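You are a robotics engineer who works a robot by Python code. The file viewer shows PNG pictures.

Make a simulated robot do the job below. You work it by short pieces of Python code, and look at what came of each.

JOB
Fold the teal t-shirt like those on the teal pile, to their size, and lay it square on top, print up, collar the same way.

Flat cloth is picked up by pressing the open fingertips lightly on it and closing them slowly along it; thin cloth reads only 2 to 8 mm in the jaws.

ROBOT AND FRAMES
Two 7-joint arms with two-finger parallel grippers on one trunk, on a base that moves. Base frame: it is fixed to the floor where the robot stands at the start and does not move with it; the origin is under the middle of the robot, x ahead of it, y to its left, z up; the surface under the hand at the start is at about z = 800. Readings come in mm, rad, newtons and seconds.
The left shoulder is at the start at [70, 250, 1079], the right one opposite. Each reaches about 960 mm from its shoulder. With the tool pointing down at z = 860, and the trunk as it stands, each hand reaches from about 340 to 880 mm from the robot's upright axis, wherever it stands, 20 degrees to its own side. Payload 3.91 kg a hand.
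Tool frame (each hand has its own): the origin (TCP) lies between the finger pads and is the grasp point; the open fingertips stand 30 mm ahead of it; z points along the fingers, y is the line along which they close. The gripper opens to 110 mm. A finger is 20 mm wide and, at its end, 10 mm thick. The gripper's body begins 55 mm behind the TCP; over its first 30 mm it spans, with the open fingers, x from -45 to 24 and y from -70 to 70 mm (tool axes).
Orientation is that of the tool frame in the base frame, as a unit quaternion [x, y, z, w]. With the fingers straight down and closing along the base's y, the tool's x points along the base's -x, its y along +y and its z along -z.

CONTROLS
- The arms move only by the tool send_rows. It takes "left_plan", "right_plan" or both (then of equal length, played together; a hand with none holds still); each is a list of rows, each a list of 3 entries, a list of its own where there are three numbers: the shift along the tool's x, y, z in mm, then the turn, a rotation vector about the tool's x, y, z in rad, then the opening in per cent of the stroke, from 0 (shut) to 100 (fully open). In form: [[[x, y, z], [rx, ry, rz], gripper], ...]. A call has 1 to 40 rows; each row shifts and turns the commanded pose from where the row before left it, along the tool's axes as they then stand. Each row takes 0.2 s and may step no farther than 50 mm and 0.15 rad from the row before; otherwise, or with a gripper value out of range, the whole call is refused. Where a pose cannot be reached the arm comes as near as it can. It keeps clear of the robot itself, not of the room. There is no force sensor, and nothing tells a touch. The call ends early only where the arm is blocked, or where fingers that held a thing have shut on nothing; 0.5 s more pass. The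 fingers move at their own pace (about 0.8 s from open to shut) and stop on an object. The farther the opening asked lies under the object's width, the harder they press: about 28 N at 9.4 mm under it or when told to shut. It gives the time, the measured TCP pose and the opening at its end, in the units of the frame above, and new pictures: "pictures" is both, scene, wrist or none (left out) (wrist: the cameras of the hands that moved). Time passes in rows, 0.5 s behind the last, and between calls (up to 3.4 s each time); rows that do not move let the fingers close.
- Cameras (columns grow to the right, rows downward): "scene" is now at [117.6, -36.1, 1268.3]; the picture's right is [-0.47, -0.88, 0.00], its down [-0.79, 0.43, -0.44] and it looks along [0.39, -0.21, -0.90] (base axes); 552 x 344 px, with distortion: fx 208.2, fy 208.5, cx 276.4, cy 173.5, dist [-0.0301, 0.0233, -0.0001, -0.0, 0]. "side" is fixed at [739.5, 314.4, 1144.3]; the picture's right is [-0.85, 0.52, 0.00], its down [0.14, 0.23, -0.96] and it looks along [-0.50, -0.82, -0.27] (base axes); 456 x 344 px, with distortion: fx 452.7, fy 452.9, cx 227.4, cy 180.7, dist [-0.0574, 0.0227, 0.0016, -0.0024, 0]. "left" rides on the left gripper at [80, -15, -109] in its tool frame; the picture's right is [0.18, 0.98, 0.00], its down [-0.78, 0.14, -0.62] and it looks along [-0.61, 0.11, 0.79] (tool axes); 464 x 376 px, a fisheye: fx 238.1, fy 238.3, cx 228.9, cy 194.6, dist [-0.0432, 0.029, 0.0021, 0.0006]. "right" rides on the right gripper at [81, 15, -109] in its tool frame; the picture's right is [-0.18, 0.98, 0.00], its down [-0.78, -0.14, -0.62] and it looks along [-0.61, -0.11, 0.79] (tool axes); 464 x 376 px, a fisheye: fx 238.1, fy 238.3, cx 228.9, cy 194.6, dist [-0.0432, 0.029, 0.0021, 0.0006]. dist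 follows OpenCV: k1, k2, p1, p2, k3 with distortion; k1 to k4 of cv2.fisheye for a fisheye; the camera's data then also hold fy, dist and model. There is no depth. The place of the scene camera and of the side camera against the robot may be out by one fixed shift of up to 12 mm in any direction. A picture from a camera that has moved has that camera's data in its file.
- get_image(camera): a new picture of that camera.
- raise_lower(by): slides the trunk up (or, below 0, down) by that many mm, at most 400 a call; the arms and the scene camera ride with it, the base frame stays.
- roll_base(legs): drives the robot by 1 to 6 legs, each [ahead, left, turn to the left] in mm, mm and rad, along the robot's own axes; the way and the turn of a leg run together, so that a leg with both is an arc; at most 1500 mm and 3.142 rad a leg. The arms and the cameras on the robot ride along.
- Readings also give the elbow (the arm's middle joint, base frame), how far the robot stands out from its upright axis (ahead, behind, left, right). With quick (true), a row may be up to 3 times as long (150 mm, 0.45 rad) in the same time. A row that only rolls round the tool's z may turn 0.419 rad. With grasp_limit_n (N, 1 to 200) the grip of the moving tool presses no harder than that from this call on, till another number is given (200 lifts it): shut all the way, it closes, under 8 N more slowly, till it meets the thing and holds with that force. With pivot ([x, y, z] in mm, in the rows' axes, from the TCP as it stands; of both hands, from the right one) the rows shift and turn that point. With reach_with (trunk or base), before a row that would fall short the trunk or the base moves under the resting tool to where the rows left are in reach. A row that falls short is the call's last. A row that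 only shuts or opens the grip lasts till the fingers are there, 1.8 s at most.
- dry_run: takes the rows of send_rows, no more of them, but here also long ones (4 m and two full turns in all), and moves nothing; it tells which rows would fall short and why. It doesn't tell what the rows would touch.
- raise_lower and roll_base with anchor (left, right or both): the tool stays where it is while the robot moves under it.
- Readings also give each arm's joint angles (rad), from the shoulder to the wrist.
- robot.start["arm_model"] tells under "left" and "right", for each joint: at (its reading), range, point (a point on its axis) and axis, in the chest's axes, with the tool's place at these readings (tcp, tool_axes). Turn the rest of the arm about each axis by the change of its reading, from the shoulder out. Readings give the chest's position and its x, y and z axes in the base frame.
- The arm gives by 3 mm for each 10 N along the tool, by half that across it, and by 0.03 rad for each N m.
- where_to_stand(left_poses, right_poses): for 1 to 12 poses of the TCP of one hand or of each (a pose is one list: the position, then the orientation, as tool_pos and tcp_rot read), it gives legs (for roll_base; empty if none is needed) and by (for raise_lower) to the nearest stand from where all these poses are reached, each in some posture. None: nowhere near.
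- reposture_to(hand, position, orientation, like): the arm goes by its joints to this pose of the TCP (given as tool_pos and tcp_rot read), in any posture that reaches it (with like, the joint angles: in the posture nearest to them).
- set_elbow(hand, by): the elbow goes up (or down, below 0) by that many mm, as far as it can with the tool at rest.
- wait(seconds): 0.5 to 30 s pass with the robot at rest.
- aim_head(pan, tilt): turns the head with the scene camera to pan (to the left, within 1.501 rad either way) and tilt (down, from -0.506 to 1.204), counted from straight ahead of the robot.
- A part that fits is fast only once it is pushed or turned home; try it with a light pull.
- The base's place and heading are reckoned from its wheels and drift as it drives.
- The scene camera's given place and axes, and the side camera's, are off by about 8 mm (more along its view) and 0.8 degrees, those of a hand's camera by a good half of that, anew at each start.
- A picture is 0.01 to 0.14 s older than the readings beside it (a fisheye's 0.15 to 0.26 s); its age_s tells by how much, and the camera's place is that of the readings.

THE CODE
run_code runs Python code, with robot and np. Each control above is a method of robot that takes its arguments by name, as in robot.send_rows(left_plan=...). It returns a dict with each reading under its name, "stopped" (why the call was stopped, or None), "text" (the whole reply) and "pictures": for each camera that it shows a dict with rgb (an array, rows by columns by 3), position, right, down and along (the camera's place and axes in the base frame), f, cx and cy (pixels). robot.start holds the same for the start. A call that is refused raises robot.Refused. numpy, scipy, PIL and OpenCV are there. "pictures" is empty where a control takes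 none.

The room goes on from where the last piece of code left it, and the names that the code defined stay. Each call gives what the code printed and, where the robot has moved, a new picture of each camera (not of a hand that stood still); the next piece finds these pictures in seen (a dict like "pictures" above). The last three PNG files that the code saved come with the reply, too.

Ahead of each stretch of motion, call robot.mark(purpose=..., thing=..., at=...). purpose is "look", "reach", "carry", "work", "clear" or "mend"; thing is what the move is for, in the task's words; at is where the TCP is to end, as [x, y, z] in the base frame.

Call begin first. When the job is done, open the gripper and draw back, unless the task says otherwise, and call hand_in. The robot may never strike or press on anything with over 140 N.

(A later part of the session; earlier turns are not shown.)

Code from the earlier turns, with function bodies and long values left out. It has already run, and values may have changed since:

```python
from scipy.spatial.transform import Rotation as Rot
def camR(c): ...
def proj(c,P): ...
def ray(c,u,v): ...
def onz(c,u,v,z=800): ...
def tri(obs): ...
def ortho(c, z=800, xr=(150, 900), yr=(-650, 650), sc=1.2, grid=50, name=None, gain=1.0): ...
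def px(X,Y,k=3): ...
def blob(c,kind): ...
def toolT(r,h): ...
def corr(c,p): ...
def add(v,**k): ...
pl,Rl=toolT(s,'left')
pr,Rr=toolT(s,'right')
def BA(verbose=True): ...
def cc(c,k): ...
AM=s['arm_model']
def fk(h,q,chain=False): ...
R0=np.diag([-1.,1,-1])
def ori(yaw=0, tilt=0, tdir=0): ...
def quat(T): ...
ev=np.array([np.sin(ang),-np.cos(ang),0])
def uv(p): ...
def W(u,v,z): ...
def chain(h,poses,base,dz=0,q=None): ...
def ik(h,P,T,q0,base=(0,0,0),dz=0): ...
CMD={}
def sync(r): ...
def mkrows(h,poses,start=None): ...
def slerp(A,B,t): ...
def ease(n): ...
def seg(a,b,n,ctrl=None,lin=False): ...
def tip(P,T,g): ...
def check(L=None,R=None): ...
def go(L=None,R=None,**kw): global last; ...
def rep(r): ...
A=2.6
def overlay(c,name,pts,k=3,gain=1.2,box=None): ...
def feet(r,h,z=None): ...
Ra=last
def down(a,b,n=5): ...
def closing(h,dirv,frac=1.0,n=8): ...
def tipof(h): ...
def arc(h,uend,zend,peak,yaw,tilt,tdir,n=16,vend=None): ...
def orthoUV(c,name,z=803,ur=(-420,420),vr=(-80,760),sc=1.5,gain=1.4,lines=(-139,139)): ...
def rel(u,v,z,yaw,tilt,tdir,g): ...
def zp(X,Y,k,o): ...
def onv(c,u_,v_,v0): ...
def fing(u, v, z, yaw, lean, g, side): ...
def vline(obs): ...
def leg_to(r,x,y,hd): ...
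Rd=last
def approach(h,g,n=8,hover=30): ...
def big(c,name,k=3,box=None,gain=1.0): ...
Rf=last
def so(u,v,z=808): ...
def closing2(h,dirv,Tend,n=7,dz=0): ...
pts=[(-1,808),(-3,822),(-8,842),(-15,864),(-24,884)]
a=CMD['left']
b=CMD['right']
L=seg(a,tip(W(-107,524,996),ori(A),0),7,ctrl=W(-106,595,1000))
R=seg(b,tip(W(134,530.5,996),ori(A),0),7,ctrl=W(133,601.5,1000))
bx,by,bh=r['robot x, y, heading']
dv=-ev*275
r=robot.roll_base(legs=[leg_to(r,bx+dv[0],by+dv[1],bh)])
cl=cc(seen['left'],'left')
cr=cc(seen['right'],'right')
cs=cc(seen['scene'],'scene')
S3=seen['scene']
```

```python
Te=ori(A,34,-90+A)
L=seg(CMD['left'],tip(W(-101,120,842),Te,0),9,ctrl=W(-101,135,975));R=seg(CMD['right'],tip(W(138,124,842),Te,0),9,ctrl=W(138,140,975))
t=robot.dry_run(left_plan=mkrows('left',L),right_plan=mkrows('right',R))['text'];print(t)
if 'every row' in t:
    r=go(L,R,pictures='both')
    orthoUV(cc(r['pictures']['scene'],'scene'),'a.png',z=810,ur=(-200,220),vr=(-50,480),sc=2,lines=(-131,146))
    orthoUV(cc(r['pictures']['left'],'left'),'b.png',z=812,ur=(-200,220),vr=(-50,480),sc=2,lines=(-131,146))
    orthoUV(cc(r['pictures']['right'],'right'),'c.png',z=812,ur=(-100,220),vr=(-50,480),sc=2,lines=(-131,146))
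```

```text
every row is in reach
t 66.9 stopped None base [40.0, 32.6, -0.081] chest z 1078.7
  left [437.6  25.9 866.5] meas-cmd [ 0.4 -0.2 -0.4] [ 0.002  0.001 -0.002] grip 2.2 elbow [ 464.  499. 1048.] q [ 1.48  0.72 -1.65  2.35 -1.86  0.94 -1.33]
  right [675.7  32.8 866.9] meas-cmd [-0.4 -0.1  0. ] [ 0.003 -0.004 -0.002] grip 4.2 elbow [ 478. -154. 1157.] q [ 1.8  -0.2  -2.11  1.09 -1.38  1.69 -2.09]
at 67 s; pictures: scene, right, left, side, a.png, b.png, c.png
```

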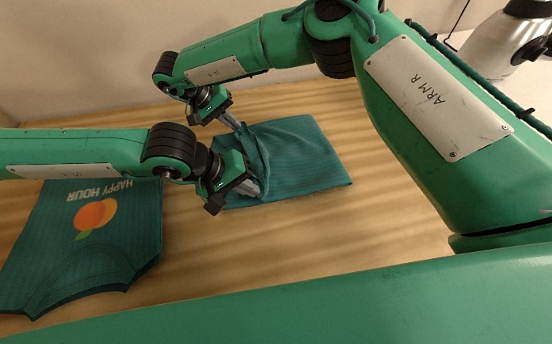

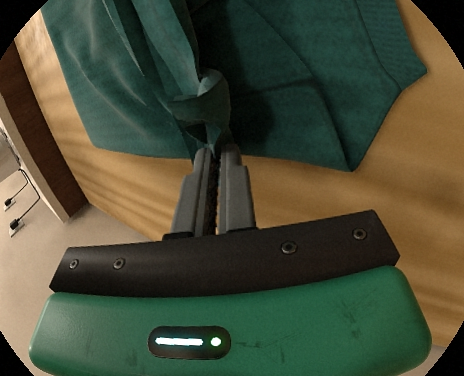

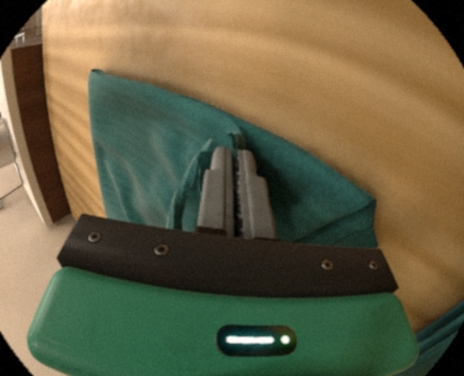

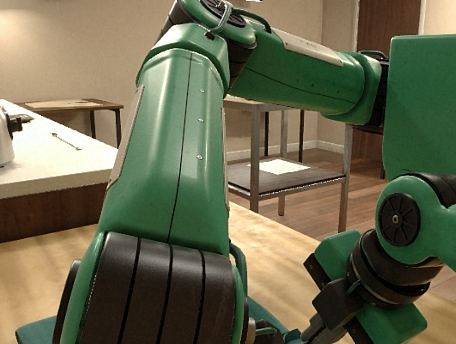

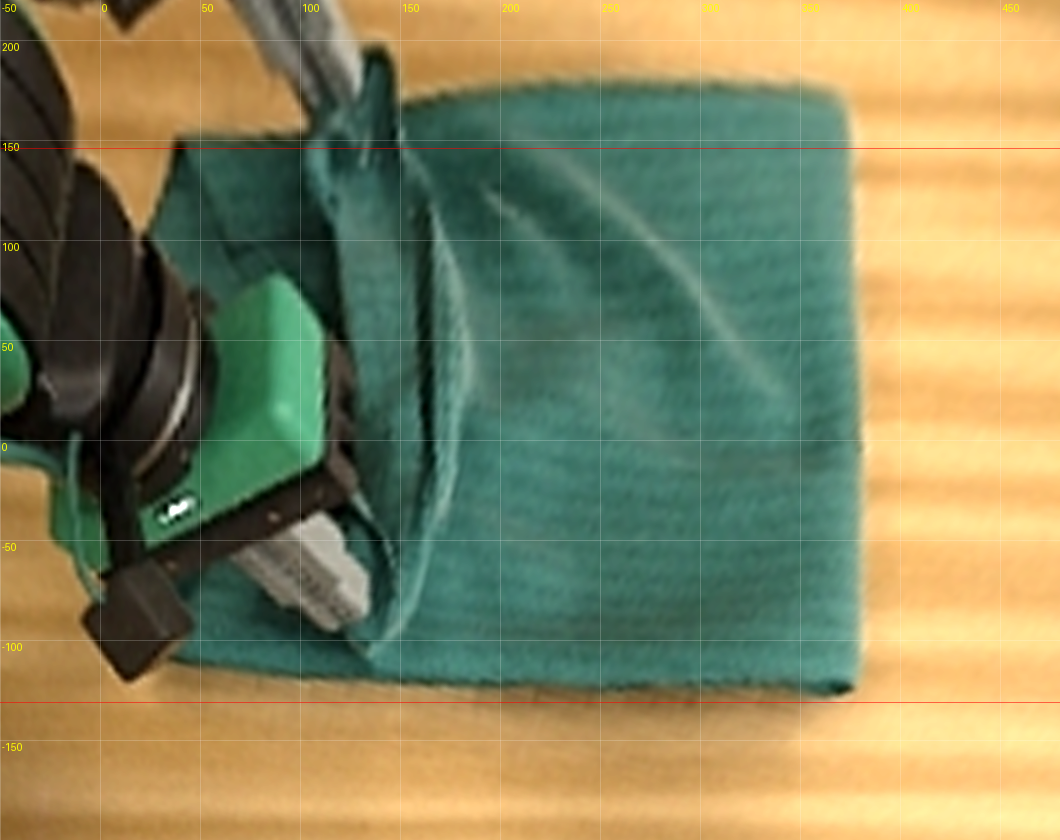

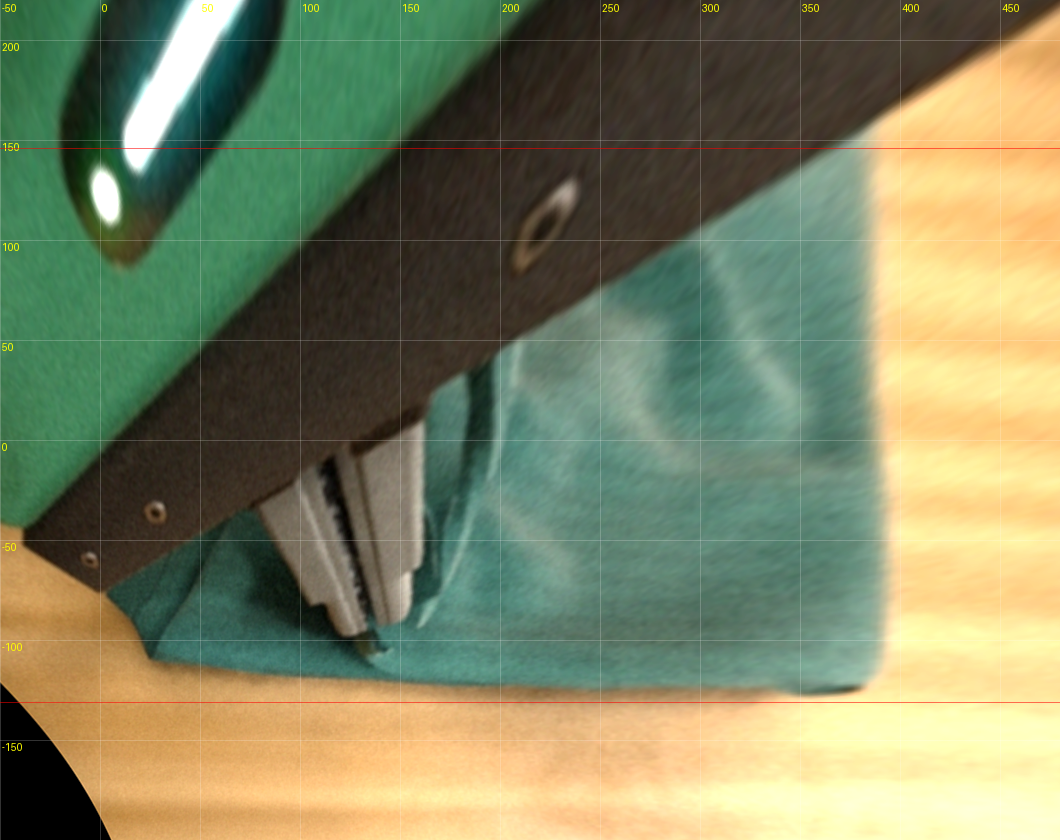

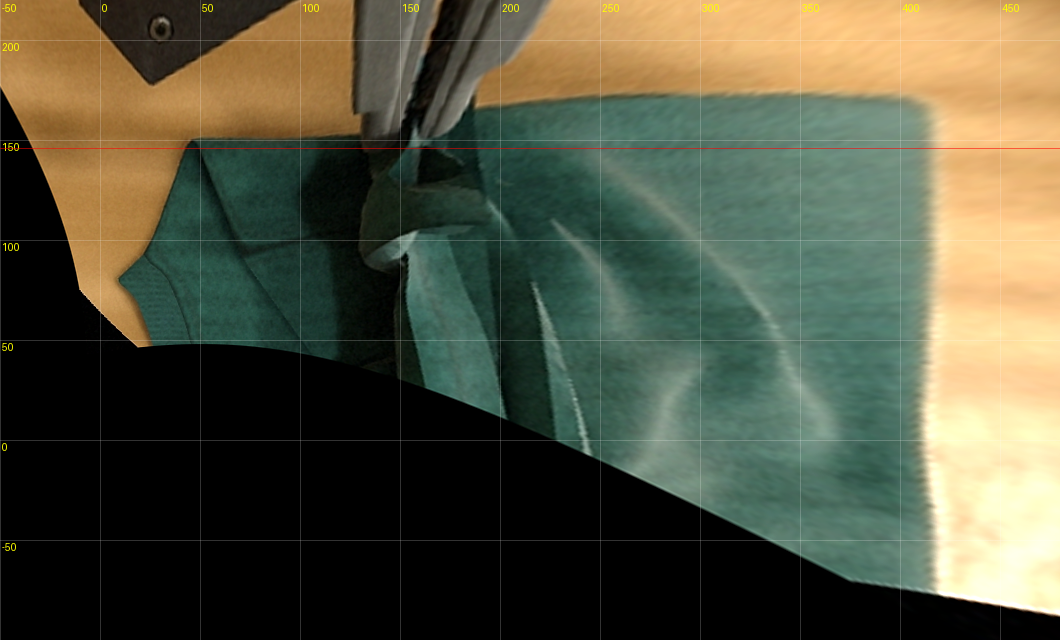

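```python
def fingv(u,v,z,yaw,lean,g,side):
    # lean>0: fingers point toward +v; side=-1: the finger on the -v side is the reference
    T=ori(yaw,abs(lean),-90+A if lean>=0 else 90+A)
    y=T[:,1]*np.sign(T[:,1]@ev)
    return tip(W(u,v,z)-side*y*(g*0.55+5),T,g)
pp=[(108,838,34,0),(98,836,34,0),(91,834,34,0),(90,834,33,0),(88,834,28,14),(84,836,21,28),(78,838,14,42),(68,841,7,52),(52,848,0,56),(38,862,-3,56)]
robot.mark(purpose="work",thing="teal t-shirt, hem up to the collar",at=W(-101,85,860).tolist())
L=[fingv(-101,v,z,A,t,g,-1) for v,z,t,g in pp];R=[fingv(137,v+6,z+2,A,t,g,-1) for v,z,t,g in pp]
r=go(L[:4],R[:4],pictures='scene')
orthoUV(cc(r['pictures']['scene'],'scene'),'a.png',z=812,ur=(-200,220),vr=(-50,480),sc=2,lines=(-131,146))
Lrel,Rrel=L[4:],R[4:]
```

```text
t 68.3 stopped None base [40.0, 32.5, -0.083] chest z 1078.9
  left [436.   51.1 861. ] meas-cmd [-0.  -0.3 -0.9] [-0.004 -0.002 -0.001] grip 2.2 elbow [ 447.  523. 1051.] q [ 1.48  0.79 -1.68  2.38 -1.84  0.93 -1.38]
  right [673.7  55.2 863.8] meas-cmd [-0.4 -1.  -0.1] [ 0.006  0.004 -0.003] grip 4.5 elbow [ 477. -137. 1149.] q [ 1.78 -0.25 -2.09  1.03 -1.37  1.7  -2.1 ]
at 68 s; pictures: scene, right, left, side, a.png
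```

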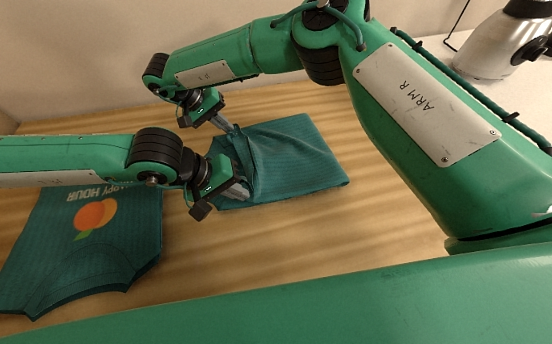

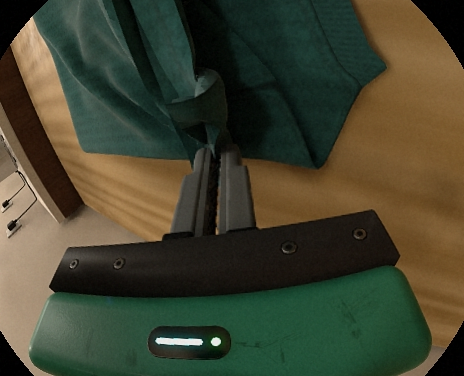

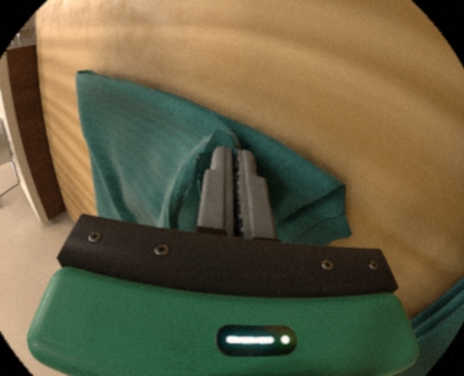

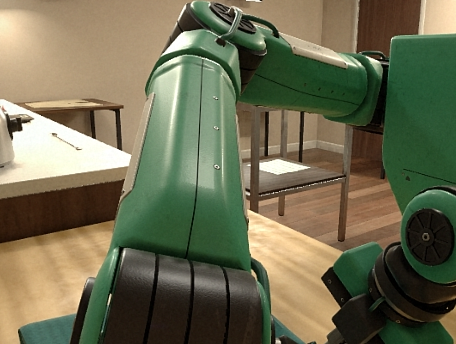

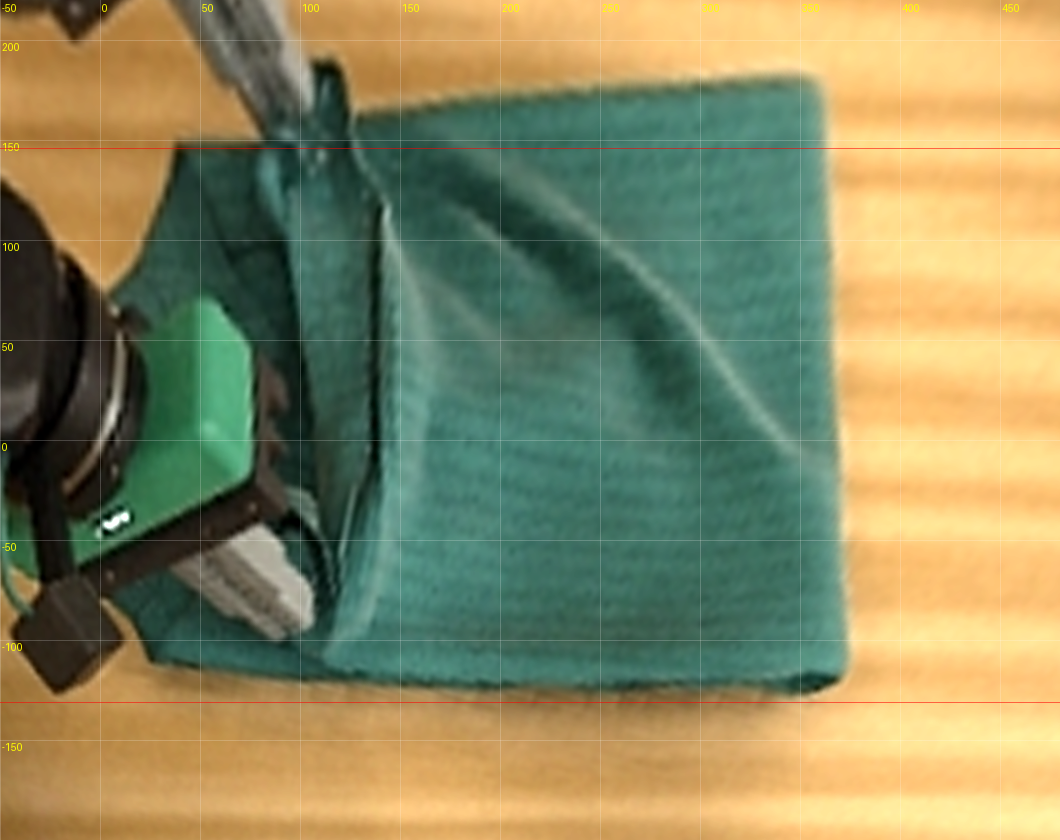

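```python
robot.mark(purpose="clear",thing="teal t-shirt, hem",at=W(-101,70,890).tolist())
ppL=[(82,834,33,0),(76,833,33,0),(74,833,28,14),(70,835,21,28),(65,837,14,42),(56,840,7,52),(44,848,0,56),(40,866,-2,56)]
ppR=[(97,836,33,0),(97,836,33,0),(94,836,28,14),(90,838,21,28),(84,840,14,42),(74,843,7,52),(58,850,0,56),(50,868,-2,56)]
L=[fingv(-101,v,z,A,t,g,-1) for v,z,t,g in ppL];R=[fingv(137,v,z,A,t,g,-1) for v,z,t,g in ppR]
r=go(L,R,pictures='both')
orthoUV(cc(r['pictures']['scene'],'scene'),'a.png',z=815,ur=(-200,220),vr=(-50,480),sc=2,lines=(-131,146))
big(r['pictures']['left'],'b.png',2,gain=1.5);big(r['pictures']['right'],'c.png',2,gain=1.6)
Rh=r
```

```text
t 70.4 stopped None base [40.0, 32.6, -0.083] chest z 1078.6
  left [435.9  51.7 894.2] meas-cmd [-0.1 -0.8 -0.5] [-0.005 -0.001 -0.001] grip 61.8 elbow [ 507.  404. 1140.] q [ 1.74  0.45 -1.72  2.22 -1.48  1.45 -1.27]
  right [673.6  53.3 896.2] meas-cmd [-0.6  0.  -0.5] [-0.003 -0.003  0.003] grip 61.5 elbow [ 482. -266. 1156.] q [ 1.78  0.08 -1.86  1.3  -1.28  1.34 -2.11]
at 70 s; pictures: scene, right, left, side, a.png, b.png, c.png
```

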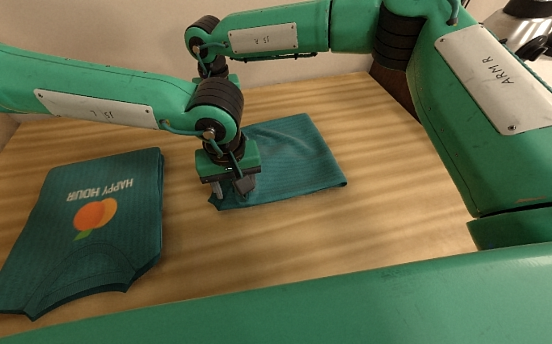

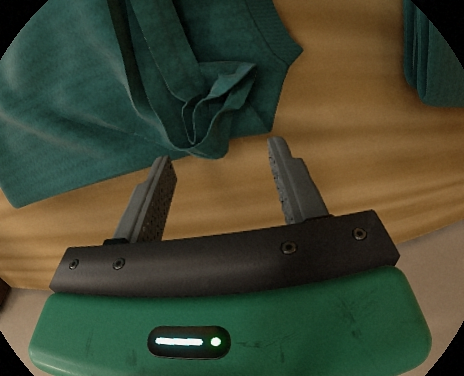

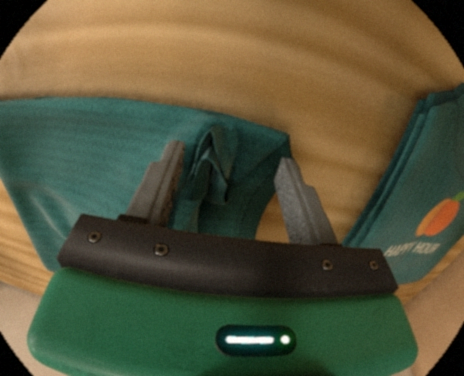

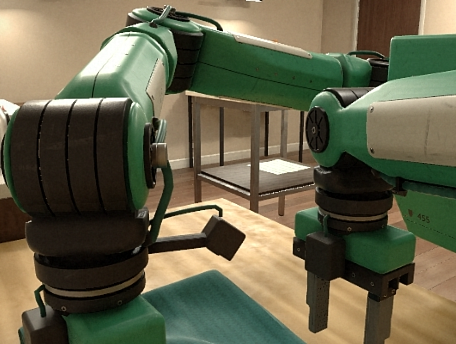

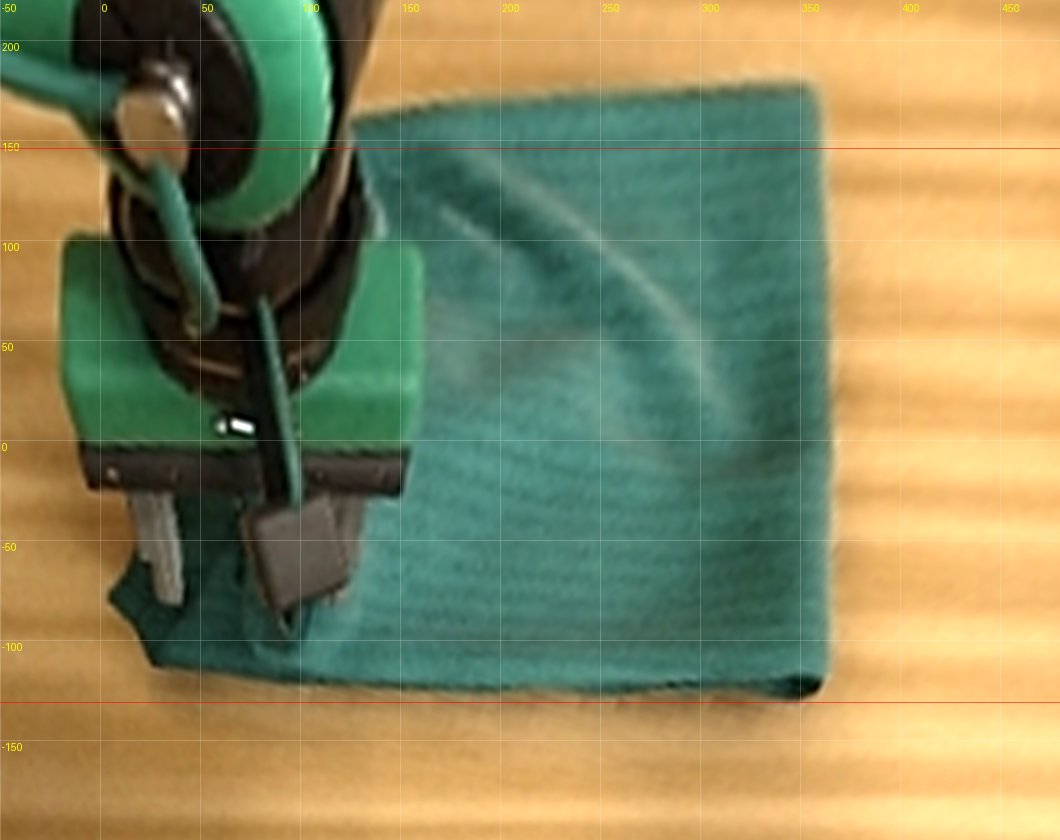

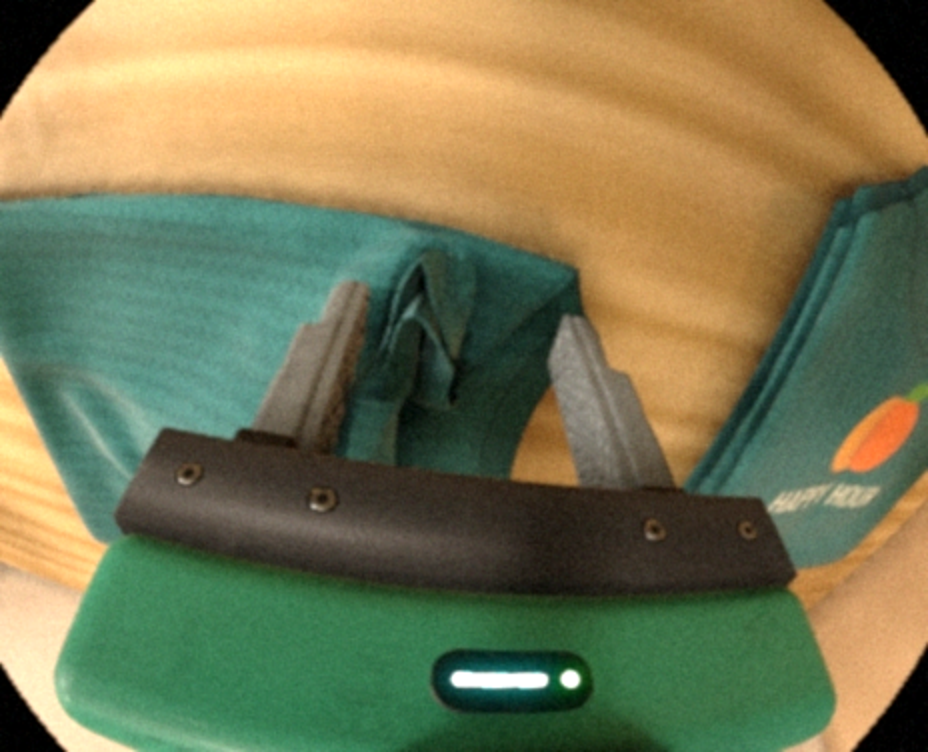

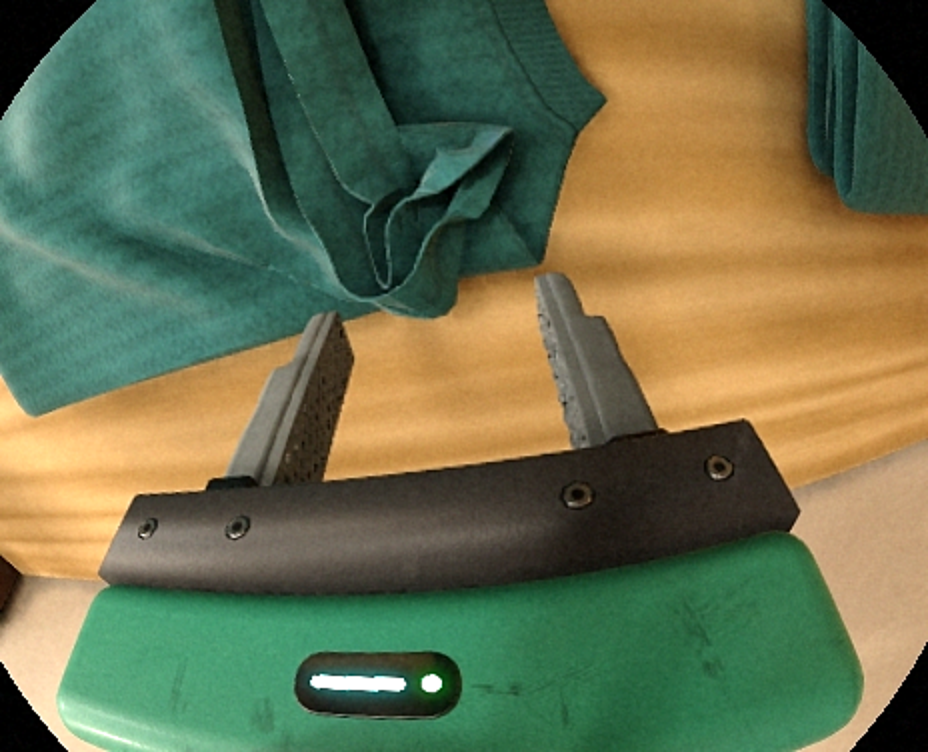

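```python
sync(Rh)
cs3=cc(S3,'scene')
ortho(cs3,z=826,xr=(230,720),yr=(180,600),sc=2.2,name='o1.png',gain=1.5)
PA=4.3
pa=np.array([np.cos(np.radians(PA)),np.sin(np.radians(PA)),0]);pb=np.array([-pa[1],pa[0],0])
PF=np.array([652.,384,0])   # middle of the pile's far edge
def pair(sx,z,tilt,half=120,yl=90,yr=-90):
    c=PF+pa*sx+np.array([0,0,z])
    return tip(c+pb*half,ori(yl+PA,tilt,180+PA),0),tip(c-pb*half,ori(yr+PA,tilt,180+PA),0)
def test(base1,dz,ride,yr=-90,verbose=False,dz2=None):
    b2=(base1[0]+ride*pa[0],base1[1]+ride*pa[1],base1[2]);dz2=dz if dz2 is None else dz2
    st=[(base1,dz,-375,1195,0),(base1,dz,-320,1140,0),(base1,dz,-240,1060,8),(b2,dz,-240+ride,1060,8),(b2,dz2,-20,850,32)]
    q={'left':np.array([1.9,.6,-1.6,2.0,-1.3,1.6,-.4]),'right':np.array([1.9,.1,-1.7,1.6,-1.3,1.6,-.5 if yr==-90 else 2.5])};out=[]
    for b,d,sx,z,t in st:
        pl,pr=pair(sx,z,t,yr=yr);row=[]
        for h,p in (('left',pl),('right',pr)):
            q[h],e,er,pts=ik(h,p[0],p[1],q[h],b,d)
            rg=np.array(AM[h]['range']);mg=np.minimum(q[h]-rg[:,0],rg[:,1]-q[h]).min()
            row+=[e,mg]
            if h=='left': wall=uv(pts[3])[1]+578
            if verbose: print('   ',h,sx,z,'err',round(e,1),np.round(q[h],2),'elbow',np.round(pts[3]))
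        out.append(row+[wall])
    out=np.array(out);print(base1[:2],round(np.degrees(base1[2])),dz,ride,'err',np.round(out[:,[0,2]].max(0),1),'margin',np.round(out[:,[1,3]].min(0),2),'wall',np.round(out[:,4]))
for b in [(-90,30,0),(-90,0,15),(-60,-20,20),(-120,20,10),(-60,30,10)]:
    for dz in (150,250):
        test((b[0],b[1],np.radians(b[2])),dz,150)
```

```text
(-90, 30) 0 150 150 err [ 1.  39.6] margin [0.02 0.02] wall [  8.  12.  46.  41. 152.]
(-90, 30) 0 250 150 err [ 0.1 57.5] margin [0.2  0.02] wall [  5.   8.  32.  28. 157.]
(-90, 0) 15 150 150 err [0.1 0.3] margin [0.13 0.14] wall [ 33.  40.  71.  67. 207.]
(-90, 0) 15 250 150 err [ 1.5 18.3] margin [0.14 0.04] wall [ 27.  35.  72.  67. 298.]
(-60, -20) 20 150 150 err [0.1 0.1] margin [0.14 0.34] wall [ 52.  57.  86.  82. 219.]
(-60, -20) 20 250 150 err [1.7 0.4] margin [0.13 0.17] wall [ 46.  52.  86.  82. 309.]
(-120, 20) 10 150 150 err [ 0.1 19.4] margin [0.11 0.02] wall [ 17.  25.  59.  54. 199.]
(-120, 20) 10 250 150 err [ 1.9 40.4] margin [0.12 0.02] wall [ 10.  20.  60.  55. 292.]
(-60, 30) 10 150 150 err [0.1 0.1] margin [0.08 0.19] wall [  1.   5.  29.  25. 126.]
(-60, 30) 10 250 150 err [0.1 5.7] margin [0.25 0.02] wall [ -3.   2.  30.  25. 163.]
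at 70 s; pictures: o1.png
```

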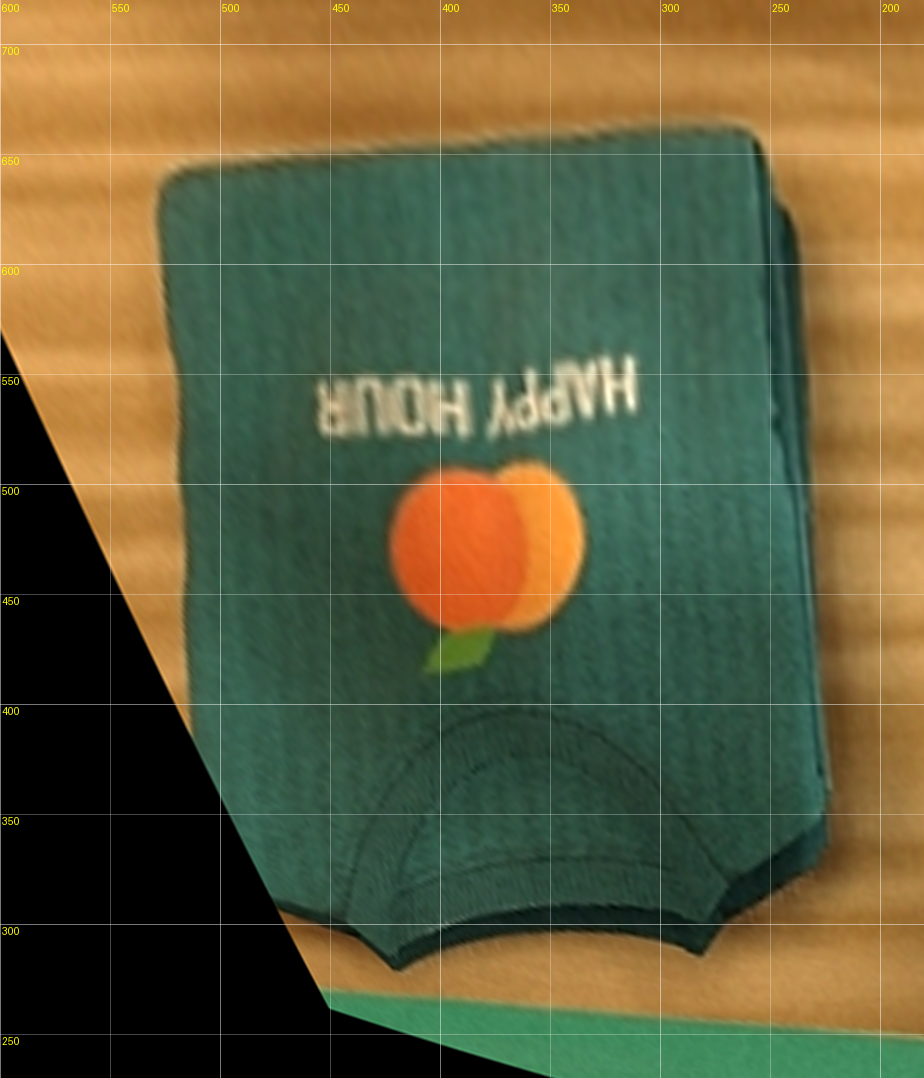

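```python
PA=4.6;pa=np.array([np.cos(np.radians(PA)),np.sin(np.radians(PA)),0]);pb=np.array([-pa[1],pa[0],0]);PF=np.array([653.,391,0])
for b,ride in [((-30,-100,25),150),((0,-120,30),150),((-30,-80,30),150),((-30,-120,25),170),((120,-70,30),0),((100,-60,22),0),((130,-90,25),0),((60,-80,22),0),((40,-110,20),100)]:
    for dz in (130,200):
        test((b[0],b[1],np.radians(b[2])),dz,ride)
```

```text
(-30, -100) 25 130 150 err [0.3 0.1] margin [0.09 0.24] wall [132. 135. 159. 154. 314.]
(-30, -100) 25 200 150 err [9.8 0.7] margin [0.08 0.09] wall [129. 131. 157. 152. 357.]
(0, -120) 30 130 150 err [0.8 0.1] margin [0.1  0.33] wall [158. 159. 180. 175. 349.]
(0, -120) 30 200 150 err [13.3  0.1] margin [0.08 0.3 ] wall [154. 155. 178. 173. 370.]
(-30, -80) 30 130 150 err [5.5 0.1] margin [0.09 0.46] wall [121. 124. 153. 148. 346.]
(-30, -80) 30 200 150 err [18.7  0.1] margin [0.07 0.42] wall [115. 119. 151. 146. 352.]
(-30, -120) 25 130 170 err [0.2 0.1] margin [0.08 0.19] wall [152. 154. 178. 172. 300.]
(-30, -120) 25 200 170 err [3.9 1.2] margin [0.09 0.03] wall [148. 150. 176. 170. 362.]
(120, -70) 30 130 0 err [5.9 0.1] margin [0.02 0.27] wall [120. 113. 109. 109. 346.]
(120, -70) 30 200 0 err [19.1  0.1] margin [0.08 0.24] wall [124. 113. 108. 108. 353.]
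(100, -60) 22 130 0 err [0.5 0.2] margin [0.02 0.2 ] wall [107. 106. 113. 113. 286.]
(100, -60) 22 200 0 err [4.4 3.2] margin [0.09 0.05] wall [108.  98.  91.  91. 337.]
(130, -90) 25 130 0 err [5.  0.1] margin [0.02 0.14] wall [146. 144. 147. 147. 303.]
(130, -90) 25 200 0 err [4.2 0.4] margin [0.08 0.11] wall [150. 137. 123. 123. 353.]
(60, -80) 22 130 0 err [22.4 18.9] margin [0.02 0.04] wall [117. 114. 118. 118. 355.]
(60, -80) 22 200 0 err [35.  31.7] margin [0.07 0.05] wall [118. 111. 113. 113. 359.]
(40, -110) 20 130 100 err [0.2 3.4] margin [0.02 0.02] wall [145. 143. 150. 147. 263.]
(40, -110) 20 200 100 err [ 0.2 15.8] margin [0.12 0.02] wall [145. 139. 142. 139. 290.]
at 70 s; pictures: none, as the robot has not moved
```

```python
cla=cc(Ra['pictures']['left'],'left')
for p in [(1062,192),(1015,335),(1195,215),(975,478)]:
    print(p,[np.round(onz(cla,*px(*p),z)[:2]-[-97,-110]) for z in (150,200,250)])
cdd=cc(Rf['pictures']['side'],'side')
big(Rd['pictures']['scene'] if False else Rf['pictures']['scene'],'a.png',1) if False else None
for b in [(110,-80,22),(110,-95,24),(120,-85,22),(100,-70,22),(115,-75,20),(130,-100,24)]:
    for dz in (150,180):
        test((b[0],b[1],np.radians(b[2])),dz,0)
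pl,pr=pair(-20,850,30);pl0,pr0=pair(-370,1190,0)
print(robot.where_to_stand(left_poses=[list(p[0])+quat(p[1]) for p in (pl,pl0)],right_poses=[list(p[0])+quat(p[1]) for p in (pr,pr0)])['text'])
```

```text
(1062, 192) [array([-133.,  -88.]), array([-106.,  -84.]), array([-79., -80.])]
(1015, 335) [array([-144.,  112.]), array([-116.,  103.]), array([-88.,  95.])]
(1195, 215) [array([-338., -149.]), array([-298., -142.]), array([-258., -134.])]
(975, 478) [array([-176.,  324.]), array([-146.,  302.]), array([-116.,  281.])]
Traceback (most recent call last):
  File "code45", line 5, in <module>
    cdd=cc(Rf['pictures']['side'],'side')
           ~~~~~~~~~~~~~~^^^^^^^^
KeyError: 'side'
at 70 s; pictures: none, as the robot has not moved
```

```python
for b in [(110,-80,22),(110,-95,24),(120,-85,22),(100,-70,22),(115,-75,20),(130,-100,24)]:
    for dz in (150,180):
        test((b[0],b[1],np.radians(b[2])),dz,0)
pl,pr=pair(-20,850,30);pl0,pr0=pair(-370,1190,0)
print(robot.where_to_stand(left_poses=[list(map(float,p[0]))+quat(p[1]) for p in (pl,pl0)],right_poses=[list(map(float,p[0]))+quat(p[1]) for p in (pr,pr0)])['text'])
test((120,-85,np.radians(22)),160,0,verbose=True)
test((120,-85,np.radians(22)),160,0,yr=90,verbose=True)
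```

```text
(110, -80) 22 150 0 err [10.1  0.6] margin [0.02 0.07] wall [128. 126. 131. 131. 307.]
(110, -80) 22 180 0 err [1.  4.6] margin [0.03 0.02] wall [131. 121. 111. 111. 330.]
(110, -95) 24 150 0 err [5.  1.1] margin [0.02 0.06] wall [145. 140. 138. 138. 356.]
(110, -95) 24 180 0 err [10.7  6.2] margin [0.05 0.03] wall [146. 136. 127. 127. 360.]
(120, -85) 22 150 0 err [0.8 0.4] margin [0.02 0.09] wall [141. 124. 120. 120. 289.]
(120, -85) 22 180 0 err [0.4 3. ] margin [0.02 0.02] wall [140. 129. 116. 116. 307.]
(100, -70) 22 150 0 err [0.8 0.5] margin [0.02 0.1 ] wall [116. 113. 117. 117. 312.]
(100, -70) 22 180 0 err [3.1 4. ] margin [0.05 0.03] wall [117. 108. 101. 101. 340.]
(115, -75) 20 150 0 err [0.4 1. ] margin [0.02 0.02] wall [131. 116. 109. 109. 268.]
(115, -75) 20 180 0 err [0.3 6.5] margin [0.02 0.02] wall [130. 119. 105. 105. 279.]
(130, -100) 24 150 0 err [13.4  0.3] margin [0.02 0.1 ] wall [153. 151. 152. 152. 319.]
(130, -100) 24 180 0 err [1.1 0.9] margin [0.03 0.04] wall [158. 147. 132. 132. 342.]
legs: [[75.0, 75.0, 0.0], [0.0, 0.0, 0.262]]
by: 0.0
    left -375 1195 err 0.6 [ 1.17  1.63 -0.64  2.18 -1.23  1.99 -1.24] elbow [ -61.  545. 1258.]
    right -375 1195 err 0.0 [ 2.21 -0.29 -1.52  1.63 -0.97  1.4   0.62] elbow [ 511.  -51. 1465.]
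    left -320 1140 err 0.0 [ 1.1   1.5  -0.72  2.14 -1.38  1.91 -1.21] elbow [ -15.  561. 1233.]
    right -320 1140 err 0.0 [ 2.11 -0.24 -1.65  1.66 -1.05  1.34  0.55] elbow [ 543.  -57. 1436.]
    left -240 1060 err 0.0 [ 1.08  1.21 -0.88  1.94 -1.59  1.98 -1.2 ] elbow [  86.  571. 1178.]
    right -240 1060 err 0.0 [ 1.9  -0.15 -1.78  1.58 -1.1   1.27  0.35] elbow [ 598.  -76. 1363.]
    left -240 1060 err 0.0 [ 1.08  1.21 -0.88  1.94 -1.59  1.98 -1.2 ] elbow [  86.  571. 1178.]
    right -240 1060 err 0.0 [ 1.9  -0.15 -1.78  1.58 -1.1   1.27  0.35] elbow [ 598.  -76. 1363.]
    left -20 850 err 0.3 [ 1.23  0.31 -1.29  0.46 -1.96  1.91 -1.75] elbow [ 394.  411. 1118.]
    right -20 850 err 0.6 [ 1.3  -0.34 -1.8   0.27 -1.07  1.64 -0.68] elbow [ 554.  -13. 1137.]
(120, -85) 22 160 0 err [0.6 0.6] margin [0.02 0.06] wall [140. 126. 120. 120. 295.]
    left -375 1195 err 0.6 [ 1.17  1.63 -0.64  2.18 -1.23  1.99 -1.24] elbow [ -61.  545. 1258.]
    right -375 1195 err 16.7 [ 2.95 -0.38 -2.03  1.69  0.03  1.    2.98] elbow [ 291. -105. 1596.]
    left -320 1140 err 0.0 [ 1.1   1.5  -0.72  2.14 -1.38  1.91 -1.21] elbow [ -15.  561. 1233.]
    right -320 1140 err 18.2 [ 2.76 -0.38 -2.11  1.71 -0.12  0.9   2.98] elbow [ 352.  -81. 1575.]
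    left -240 1060 err 0.0 [ 1.08  1.21 -0.88  1.94 -1.59  1.98 -1.2 ] elbow [  86.  571. 1178.]
    right -240 1060 err 0.1 [ 2.4  -0.38 -2.25  1.58 -0.3   0.89  2.98] elbow [ 455.  -41. 1502.]
    left -240 1060 err 0.0 [ 1.08  1.21 -0.88  1.94 -1.59  1.98 -1.2 ] elbow [  86.  571. 1178.]
    right -240 1060 err 0.1 [ 2.4  -0.38 -2.25  1.58 -0.3   0.89  2.98] elbow [ 456.  -41. 1502.]
    left -20 850 err 0.3 [ 1.23  0.31 -1.29  0.46 -1.96  1.91 -1.75] elbow [ 394.  411. 1118.]
    right -20 850 err 0.6 [ 1.38 -0.38 -2.4   0.27 -0.44  1.58  2.39] elbow [ 551.   -5. 1156.]
(120, -85) 22 160 0 err [ 0.6 18.2] margin [0.02 0.02] wall [140. 126. 120. 120. 295.]
at 70 s; pictures: scene, side
```

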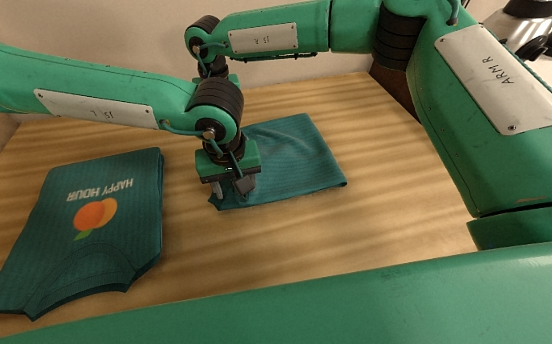

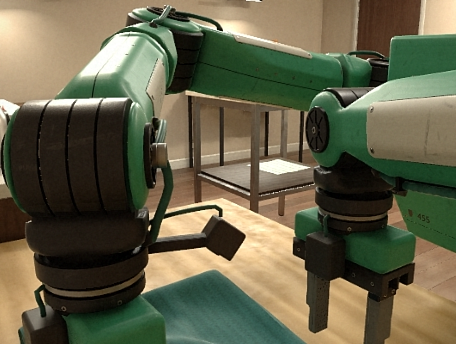

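```python
cd=cc(seen['side'],'side');p,T=toolT(Rh,'right')
for q_ in [(245,238),(230,260),(222,208),(205,245)]:
    d_=ray(cd,*q_)
    for yy in (5,30):
        t_=((p+T[:,1]*yy)-cd['position'])@T[:,1]/(d_@T[:,1]);print(q_,np.round(T.T@(cd['position']+d_*t_-p)),end=' ')
    print()
def lean_u(T,deg): return Rot.from_rotvec(ev*np.radians(deg)).as_matrix()@T   # fingers toward +u for deg>0
print(lean_u(R0,10)[:,2])
TLp=lean_u(ori(180+A,5,90+A),6);TRp=lean_u(ori(A,5,90+A),-6)
def yawseg(a,b,n,ctrl,y0,y1):
    out=[];Ta=Rot.from_euler('z',-y0,degrees=True).as_matrix();
    La=a[1]@ori(y0).T;Lb=b[1]@ori(y1).T
    for (P,_,g),t in zip(seg((a[0],np.eye(3),a[2]),(b[0],np.eye(3),b[2]),n,ctrl),np.arange(1,n+1)/n):
        k=0.88*t+0.12*(0.5-0.5*np.cos(np.pi*t))
        out.append((P,slerp(La,Lb,k)@ori(y0+(y1-y0)*k),g))
    return out
hL=tip(W(-103,345,858),TLp,40);hR=tip(W(136,343,858),TRp,40)
L=yawseg(CMD['left'],hL,24,W(-115,220,925),A,180+A);R=seg(CMD['right'],hR,24,ctrl=W(150,220,925))
check(L,R)
def camgap(l,r_): 
    return np.linalg.norm((l[0]+l[1]@[89,-17,-121])-(r_[0]+r_[1]@[89,17,-121]))
print([round(camgap(a,b)) for a,b in zip(L,R)])
```

```text
(245, 238) [ 117.    5. -114.] (245, 238) [  99.   30. -126.] 
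(230, 260) [ 103.    5. -100.] (230, 260) [  86.   30. -114.] 
(222, 208) [  97.    5. -142.] (222, 208) [  80.   30. -151.] 
(205, 245) [  82.    5. -117.] (205, 245) [  67.   30. -129.] 
[ 0.17346942  0.0078772  -0.98480775]
left 24 max step 14.5 0.14
right 24 max step 13.9 0.006
every row is in reach
[239, 239, 239, 238, 236, 232, 228, 223, 216, 209, 200, 191, 180, 169, 158, 146, 135, 124, 114, 106, 99, 95, 93, 94]
at 70 s; pictures: scene, side
```

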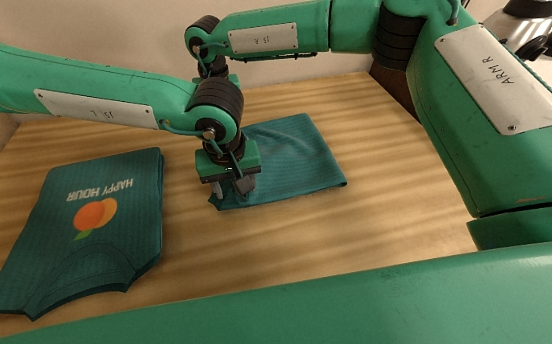

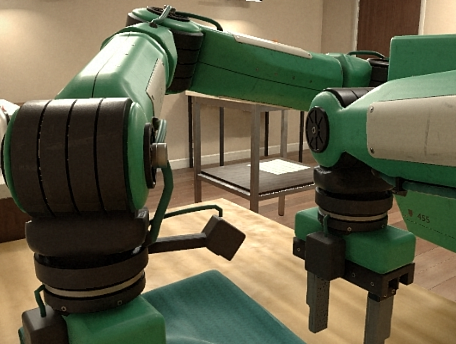

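```python
robot.mark(purpose="reach",thing="folded teal t-shirt, fold edge",at=W(-103,345,838).tolist())
r=go(L,R,pictures='both');Ri=r
orthoUV(cc(r['pictures']['scene'],'scene'),'a.png',z=818,ur=(-200,220),vr=(-50,480),sc=2,lines=(-131,146))
for h,n in (('left','b.png'),('right','c.png')):
    overlay(cc(r['pictures'][h],h),n,feet(r,h,814),k=3,box=(40,0,430,260),gain=1.5)
```

```text
t 76.5 stopped None base [40.0, 32.5, -0.083] chest z 1078.8
  left [ 442.9 -217.8  887.2] meas-cmd [-0.3  0.5 -0.5] [0.003 0.001 0.   ] grip 43.8 elbow [ 483.  115. 1184.] q [ 1.87 -0.29 -1.82  1.52 -1.34  1.38  1.87]
  right [ 687.9 -206.1  887.1] meas-cmd [-0.2 -1.  -0.6] [ 0.003  0.004 -0.003] grip 43.5 elbow [ 417. -447. 1138.] q [ 1.76  0.56 -1.87  1.41 -1.24  1.43 -2.48]
at 77 s; pictures: scene, right, left, side, a.png, b.png, c.png
```

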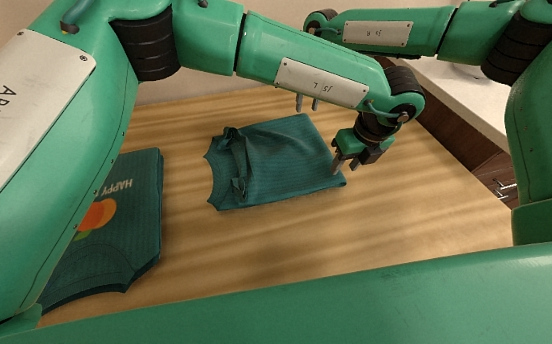

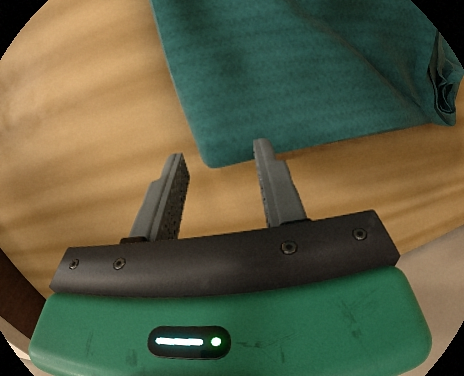

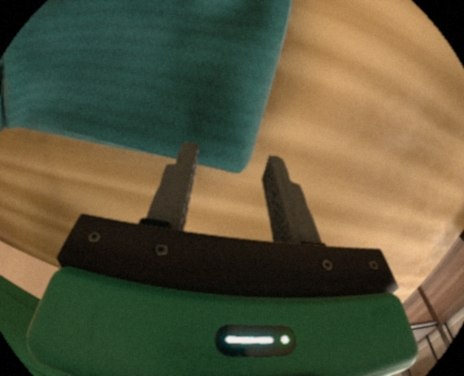

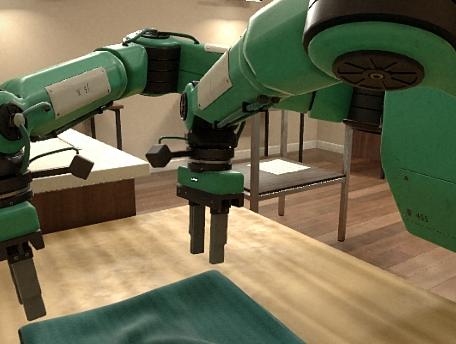

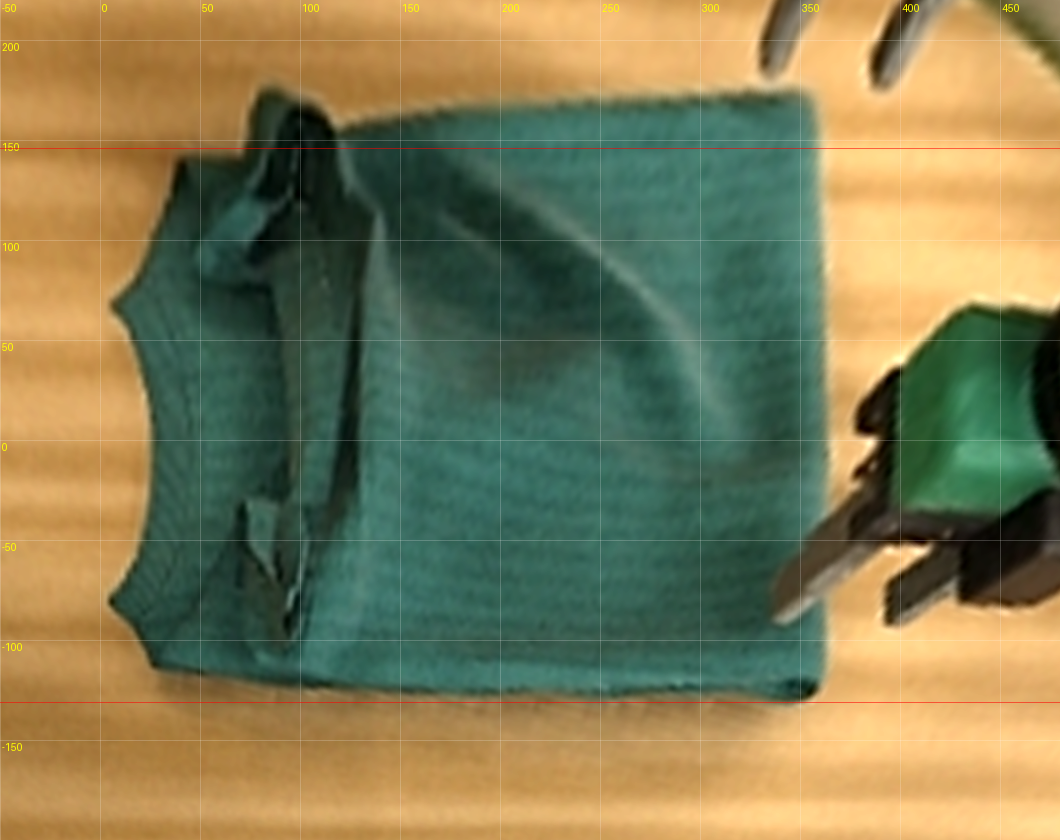

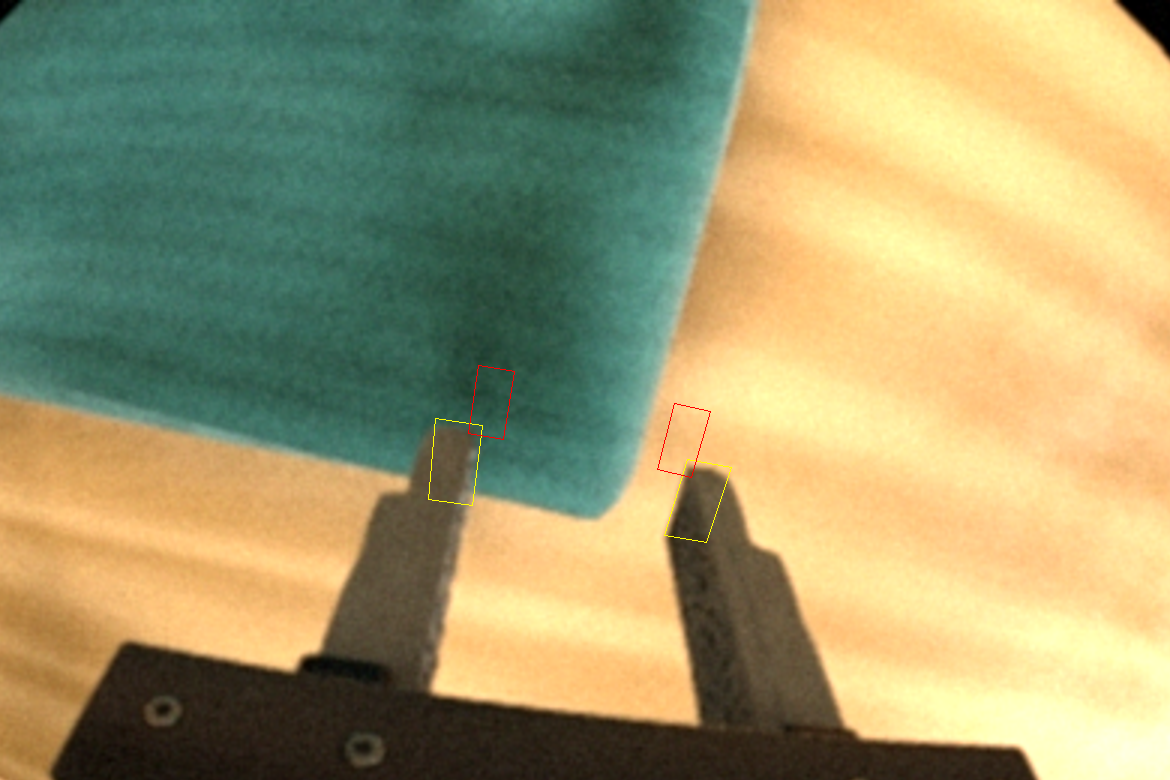

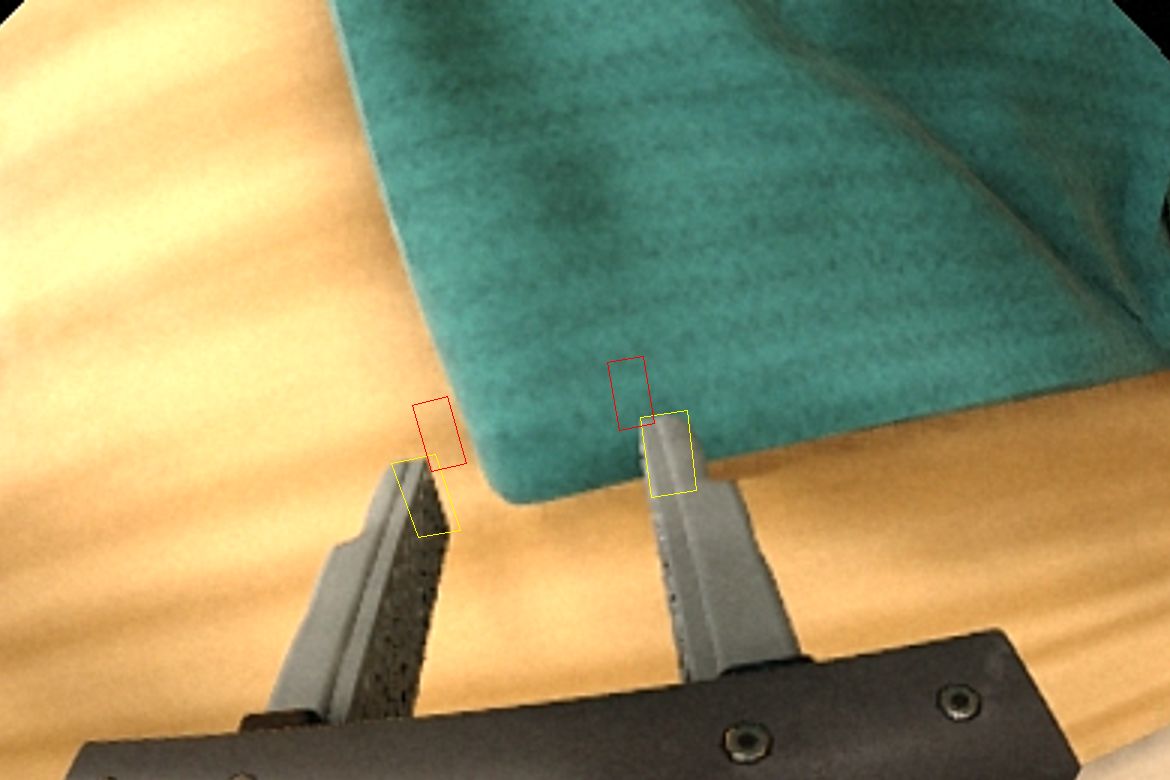

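```python
gL=tip(W(-104,347,805.5),TLp,40);gR=tip(W(137,346.5,806),TRp,40)
r=go(down(CMD['left'],gL),down(CMD['right'],gR),pictures='wrist')
for h,n in (('left','a.png'),('right','b.png')):
    overlay(cc(r['pictures'][h],h),n,feet(r,h),k=4,box=(120,80,350,260),gain=1.5)
```

```text
t 77.9 stopped None base [40.0, 32.5, -0.083] chest z 1079.6
  left [ 441.9 -219.7  835.8] meas-cmd [-0.3  0.6  0.6] [0.007 0.001 0.001] grip 43.8 elbow [ 485.  104. 1156.] q [ 1.79 -0.32 -1.9   1.5  -1.39  1.32  1.89]
  right [ 689.1 -209.3  836.9] meas-cmd [-0.1 -0.7  1.2] [ 0.007  0.002 -0.003] grip 43.5 elbow [ 421. -445. 1116.] q [ 1.69  0.56 -1.91  1.39 -1.28  1.35 -2.5 ]
at 78 s; pictures: scene, right, left, side, a.png, b.png
```

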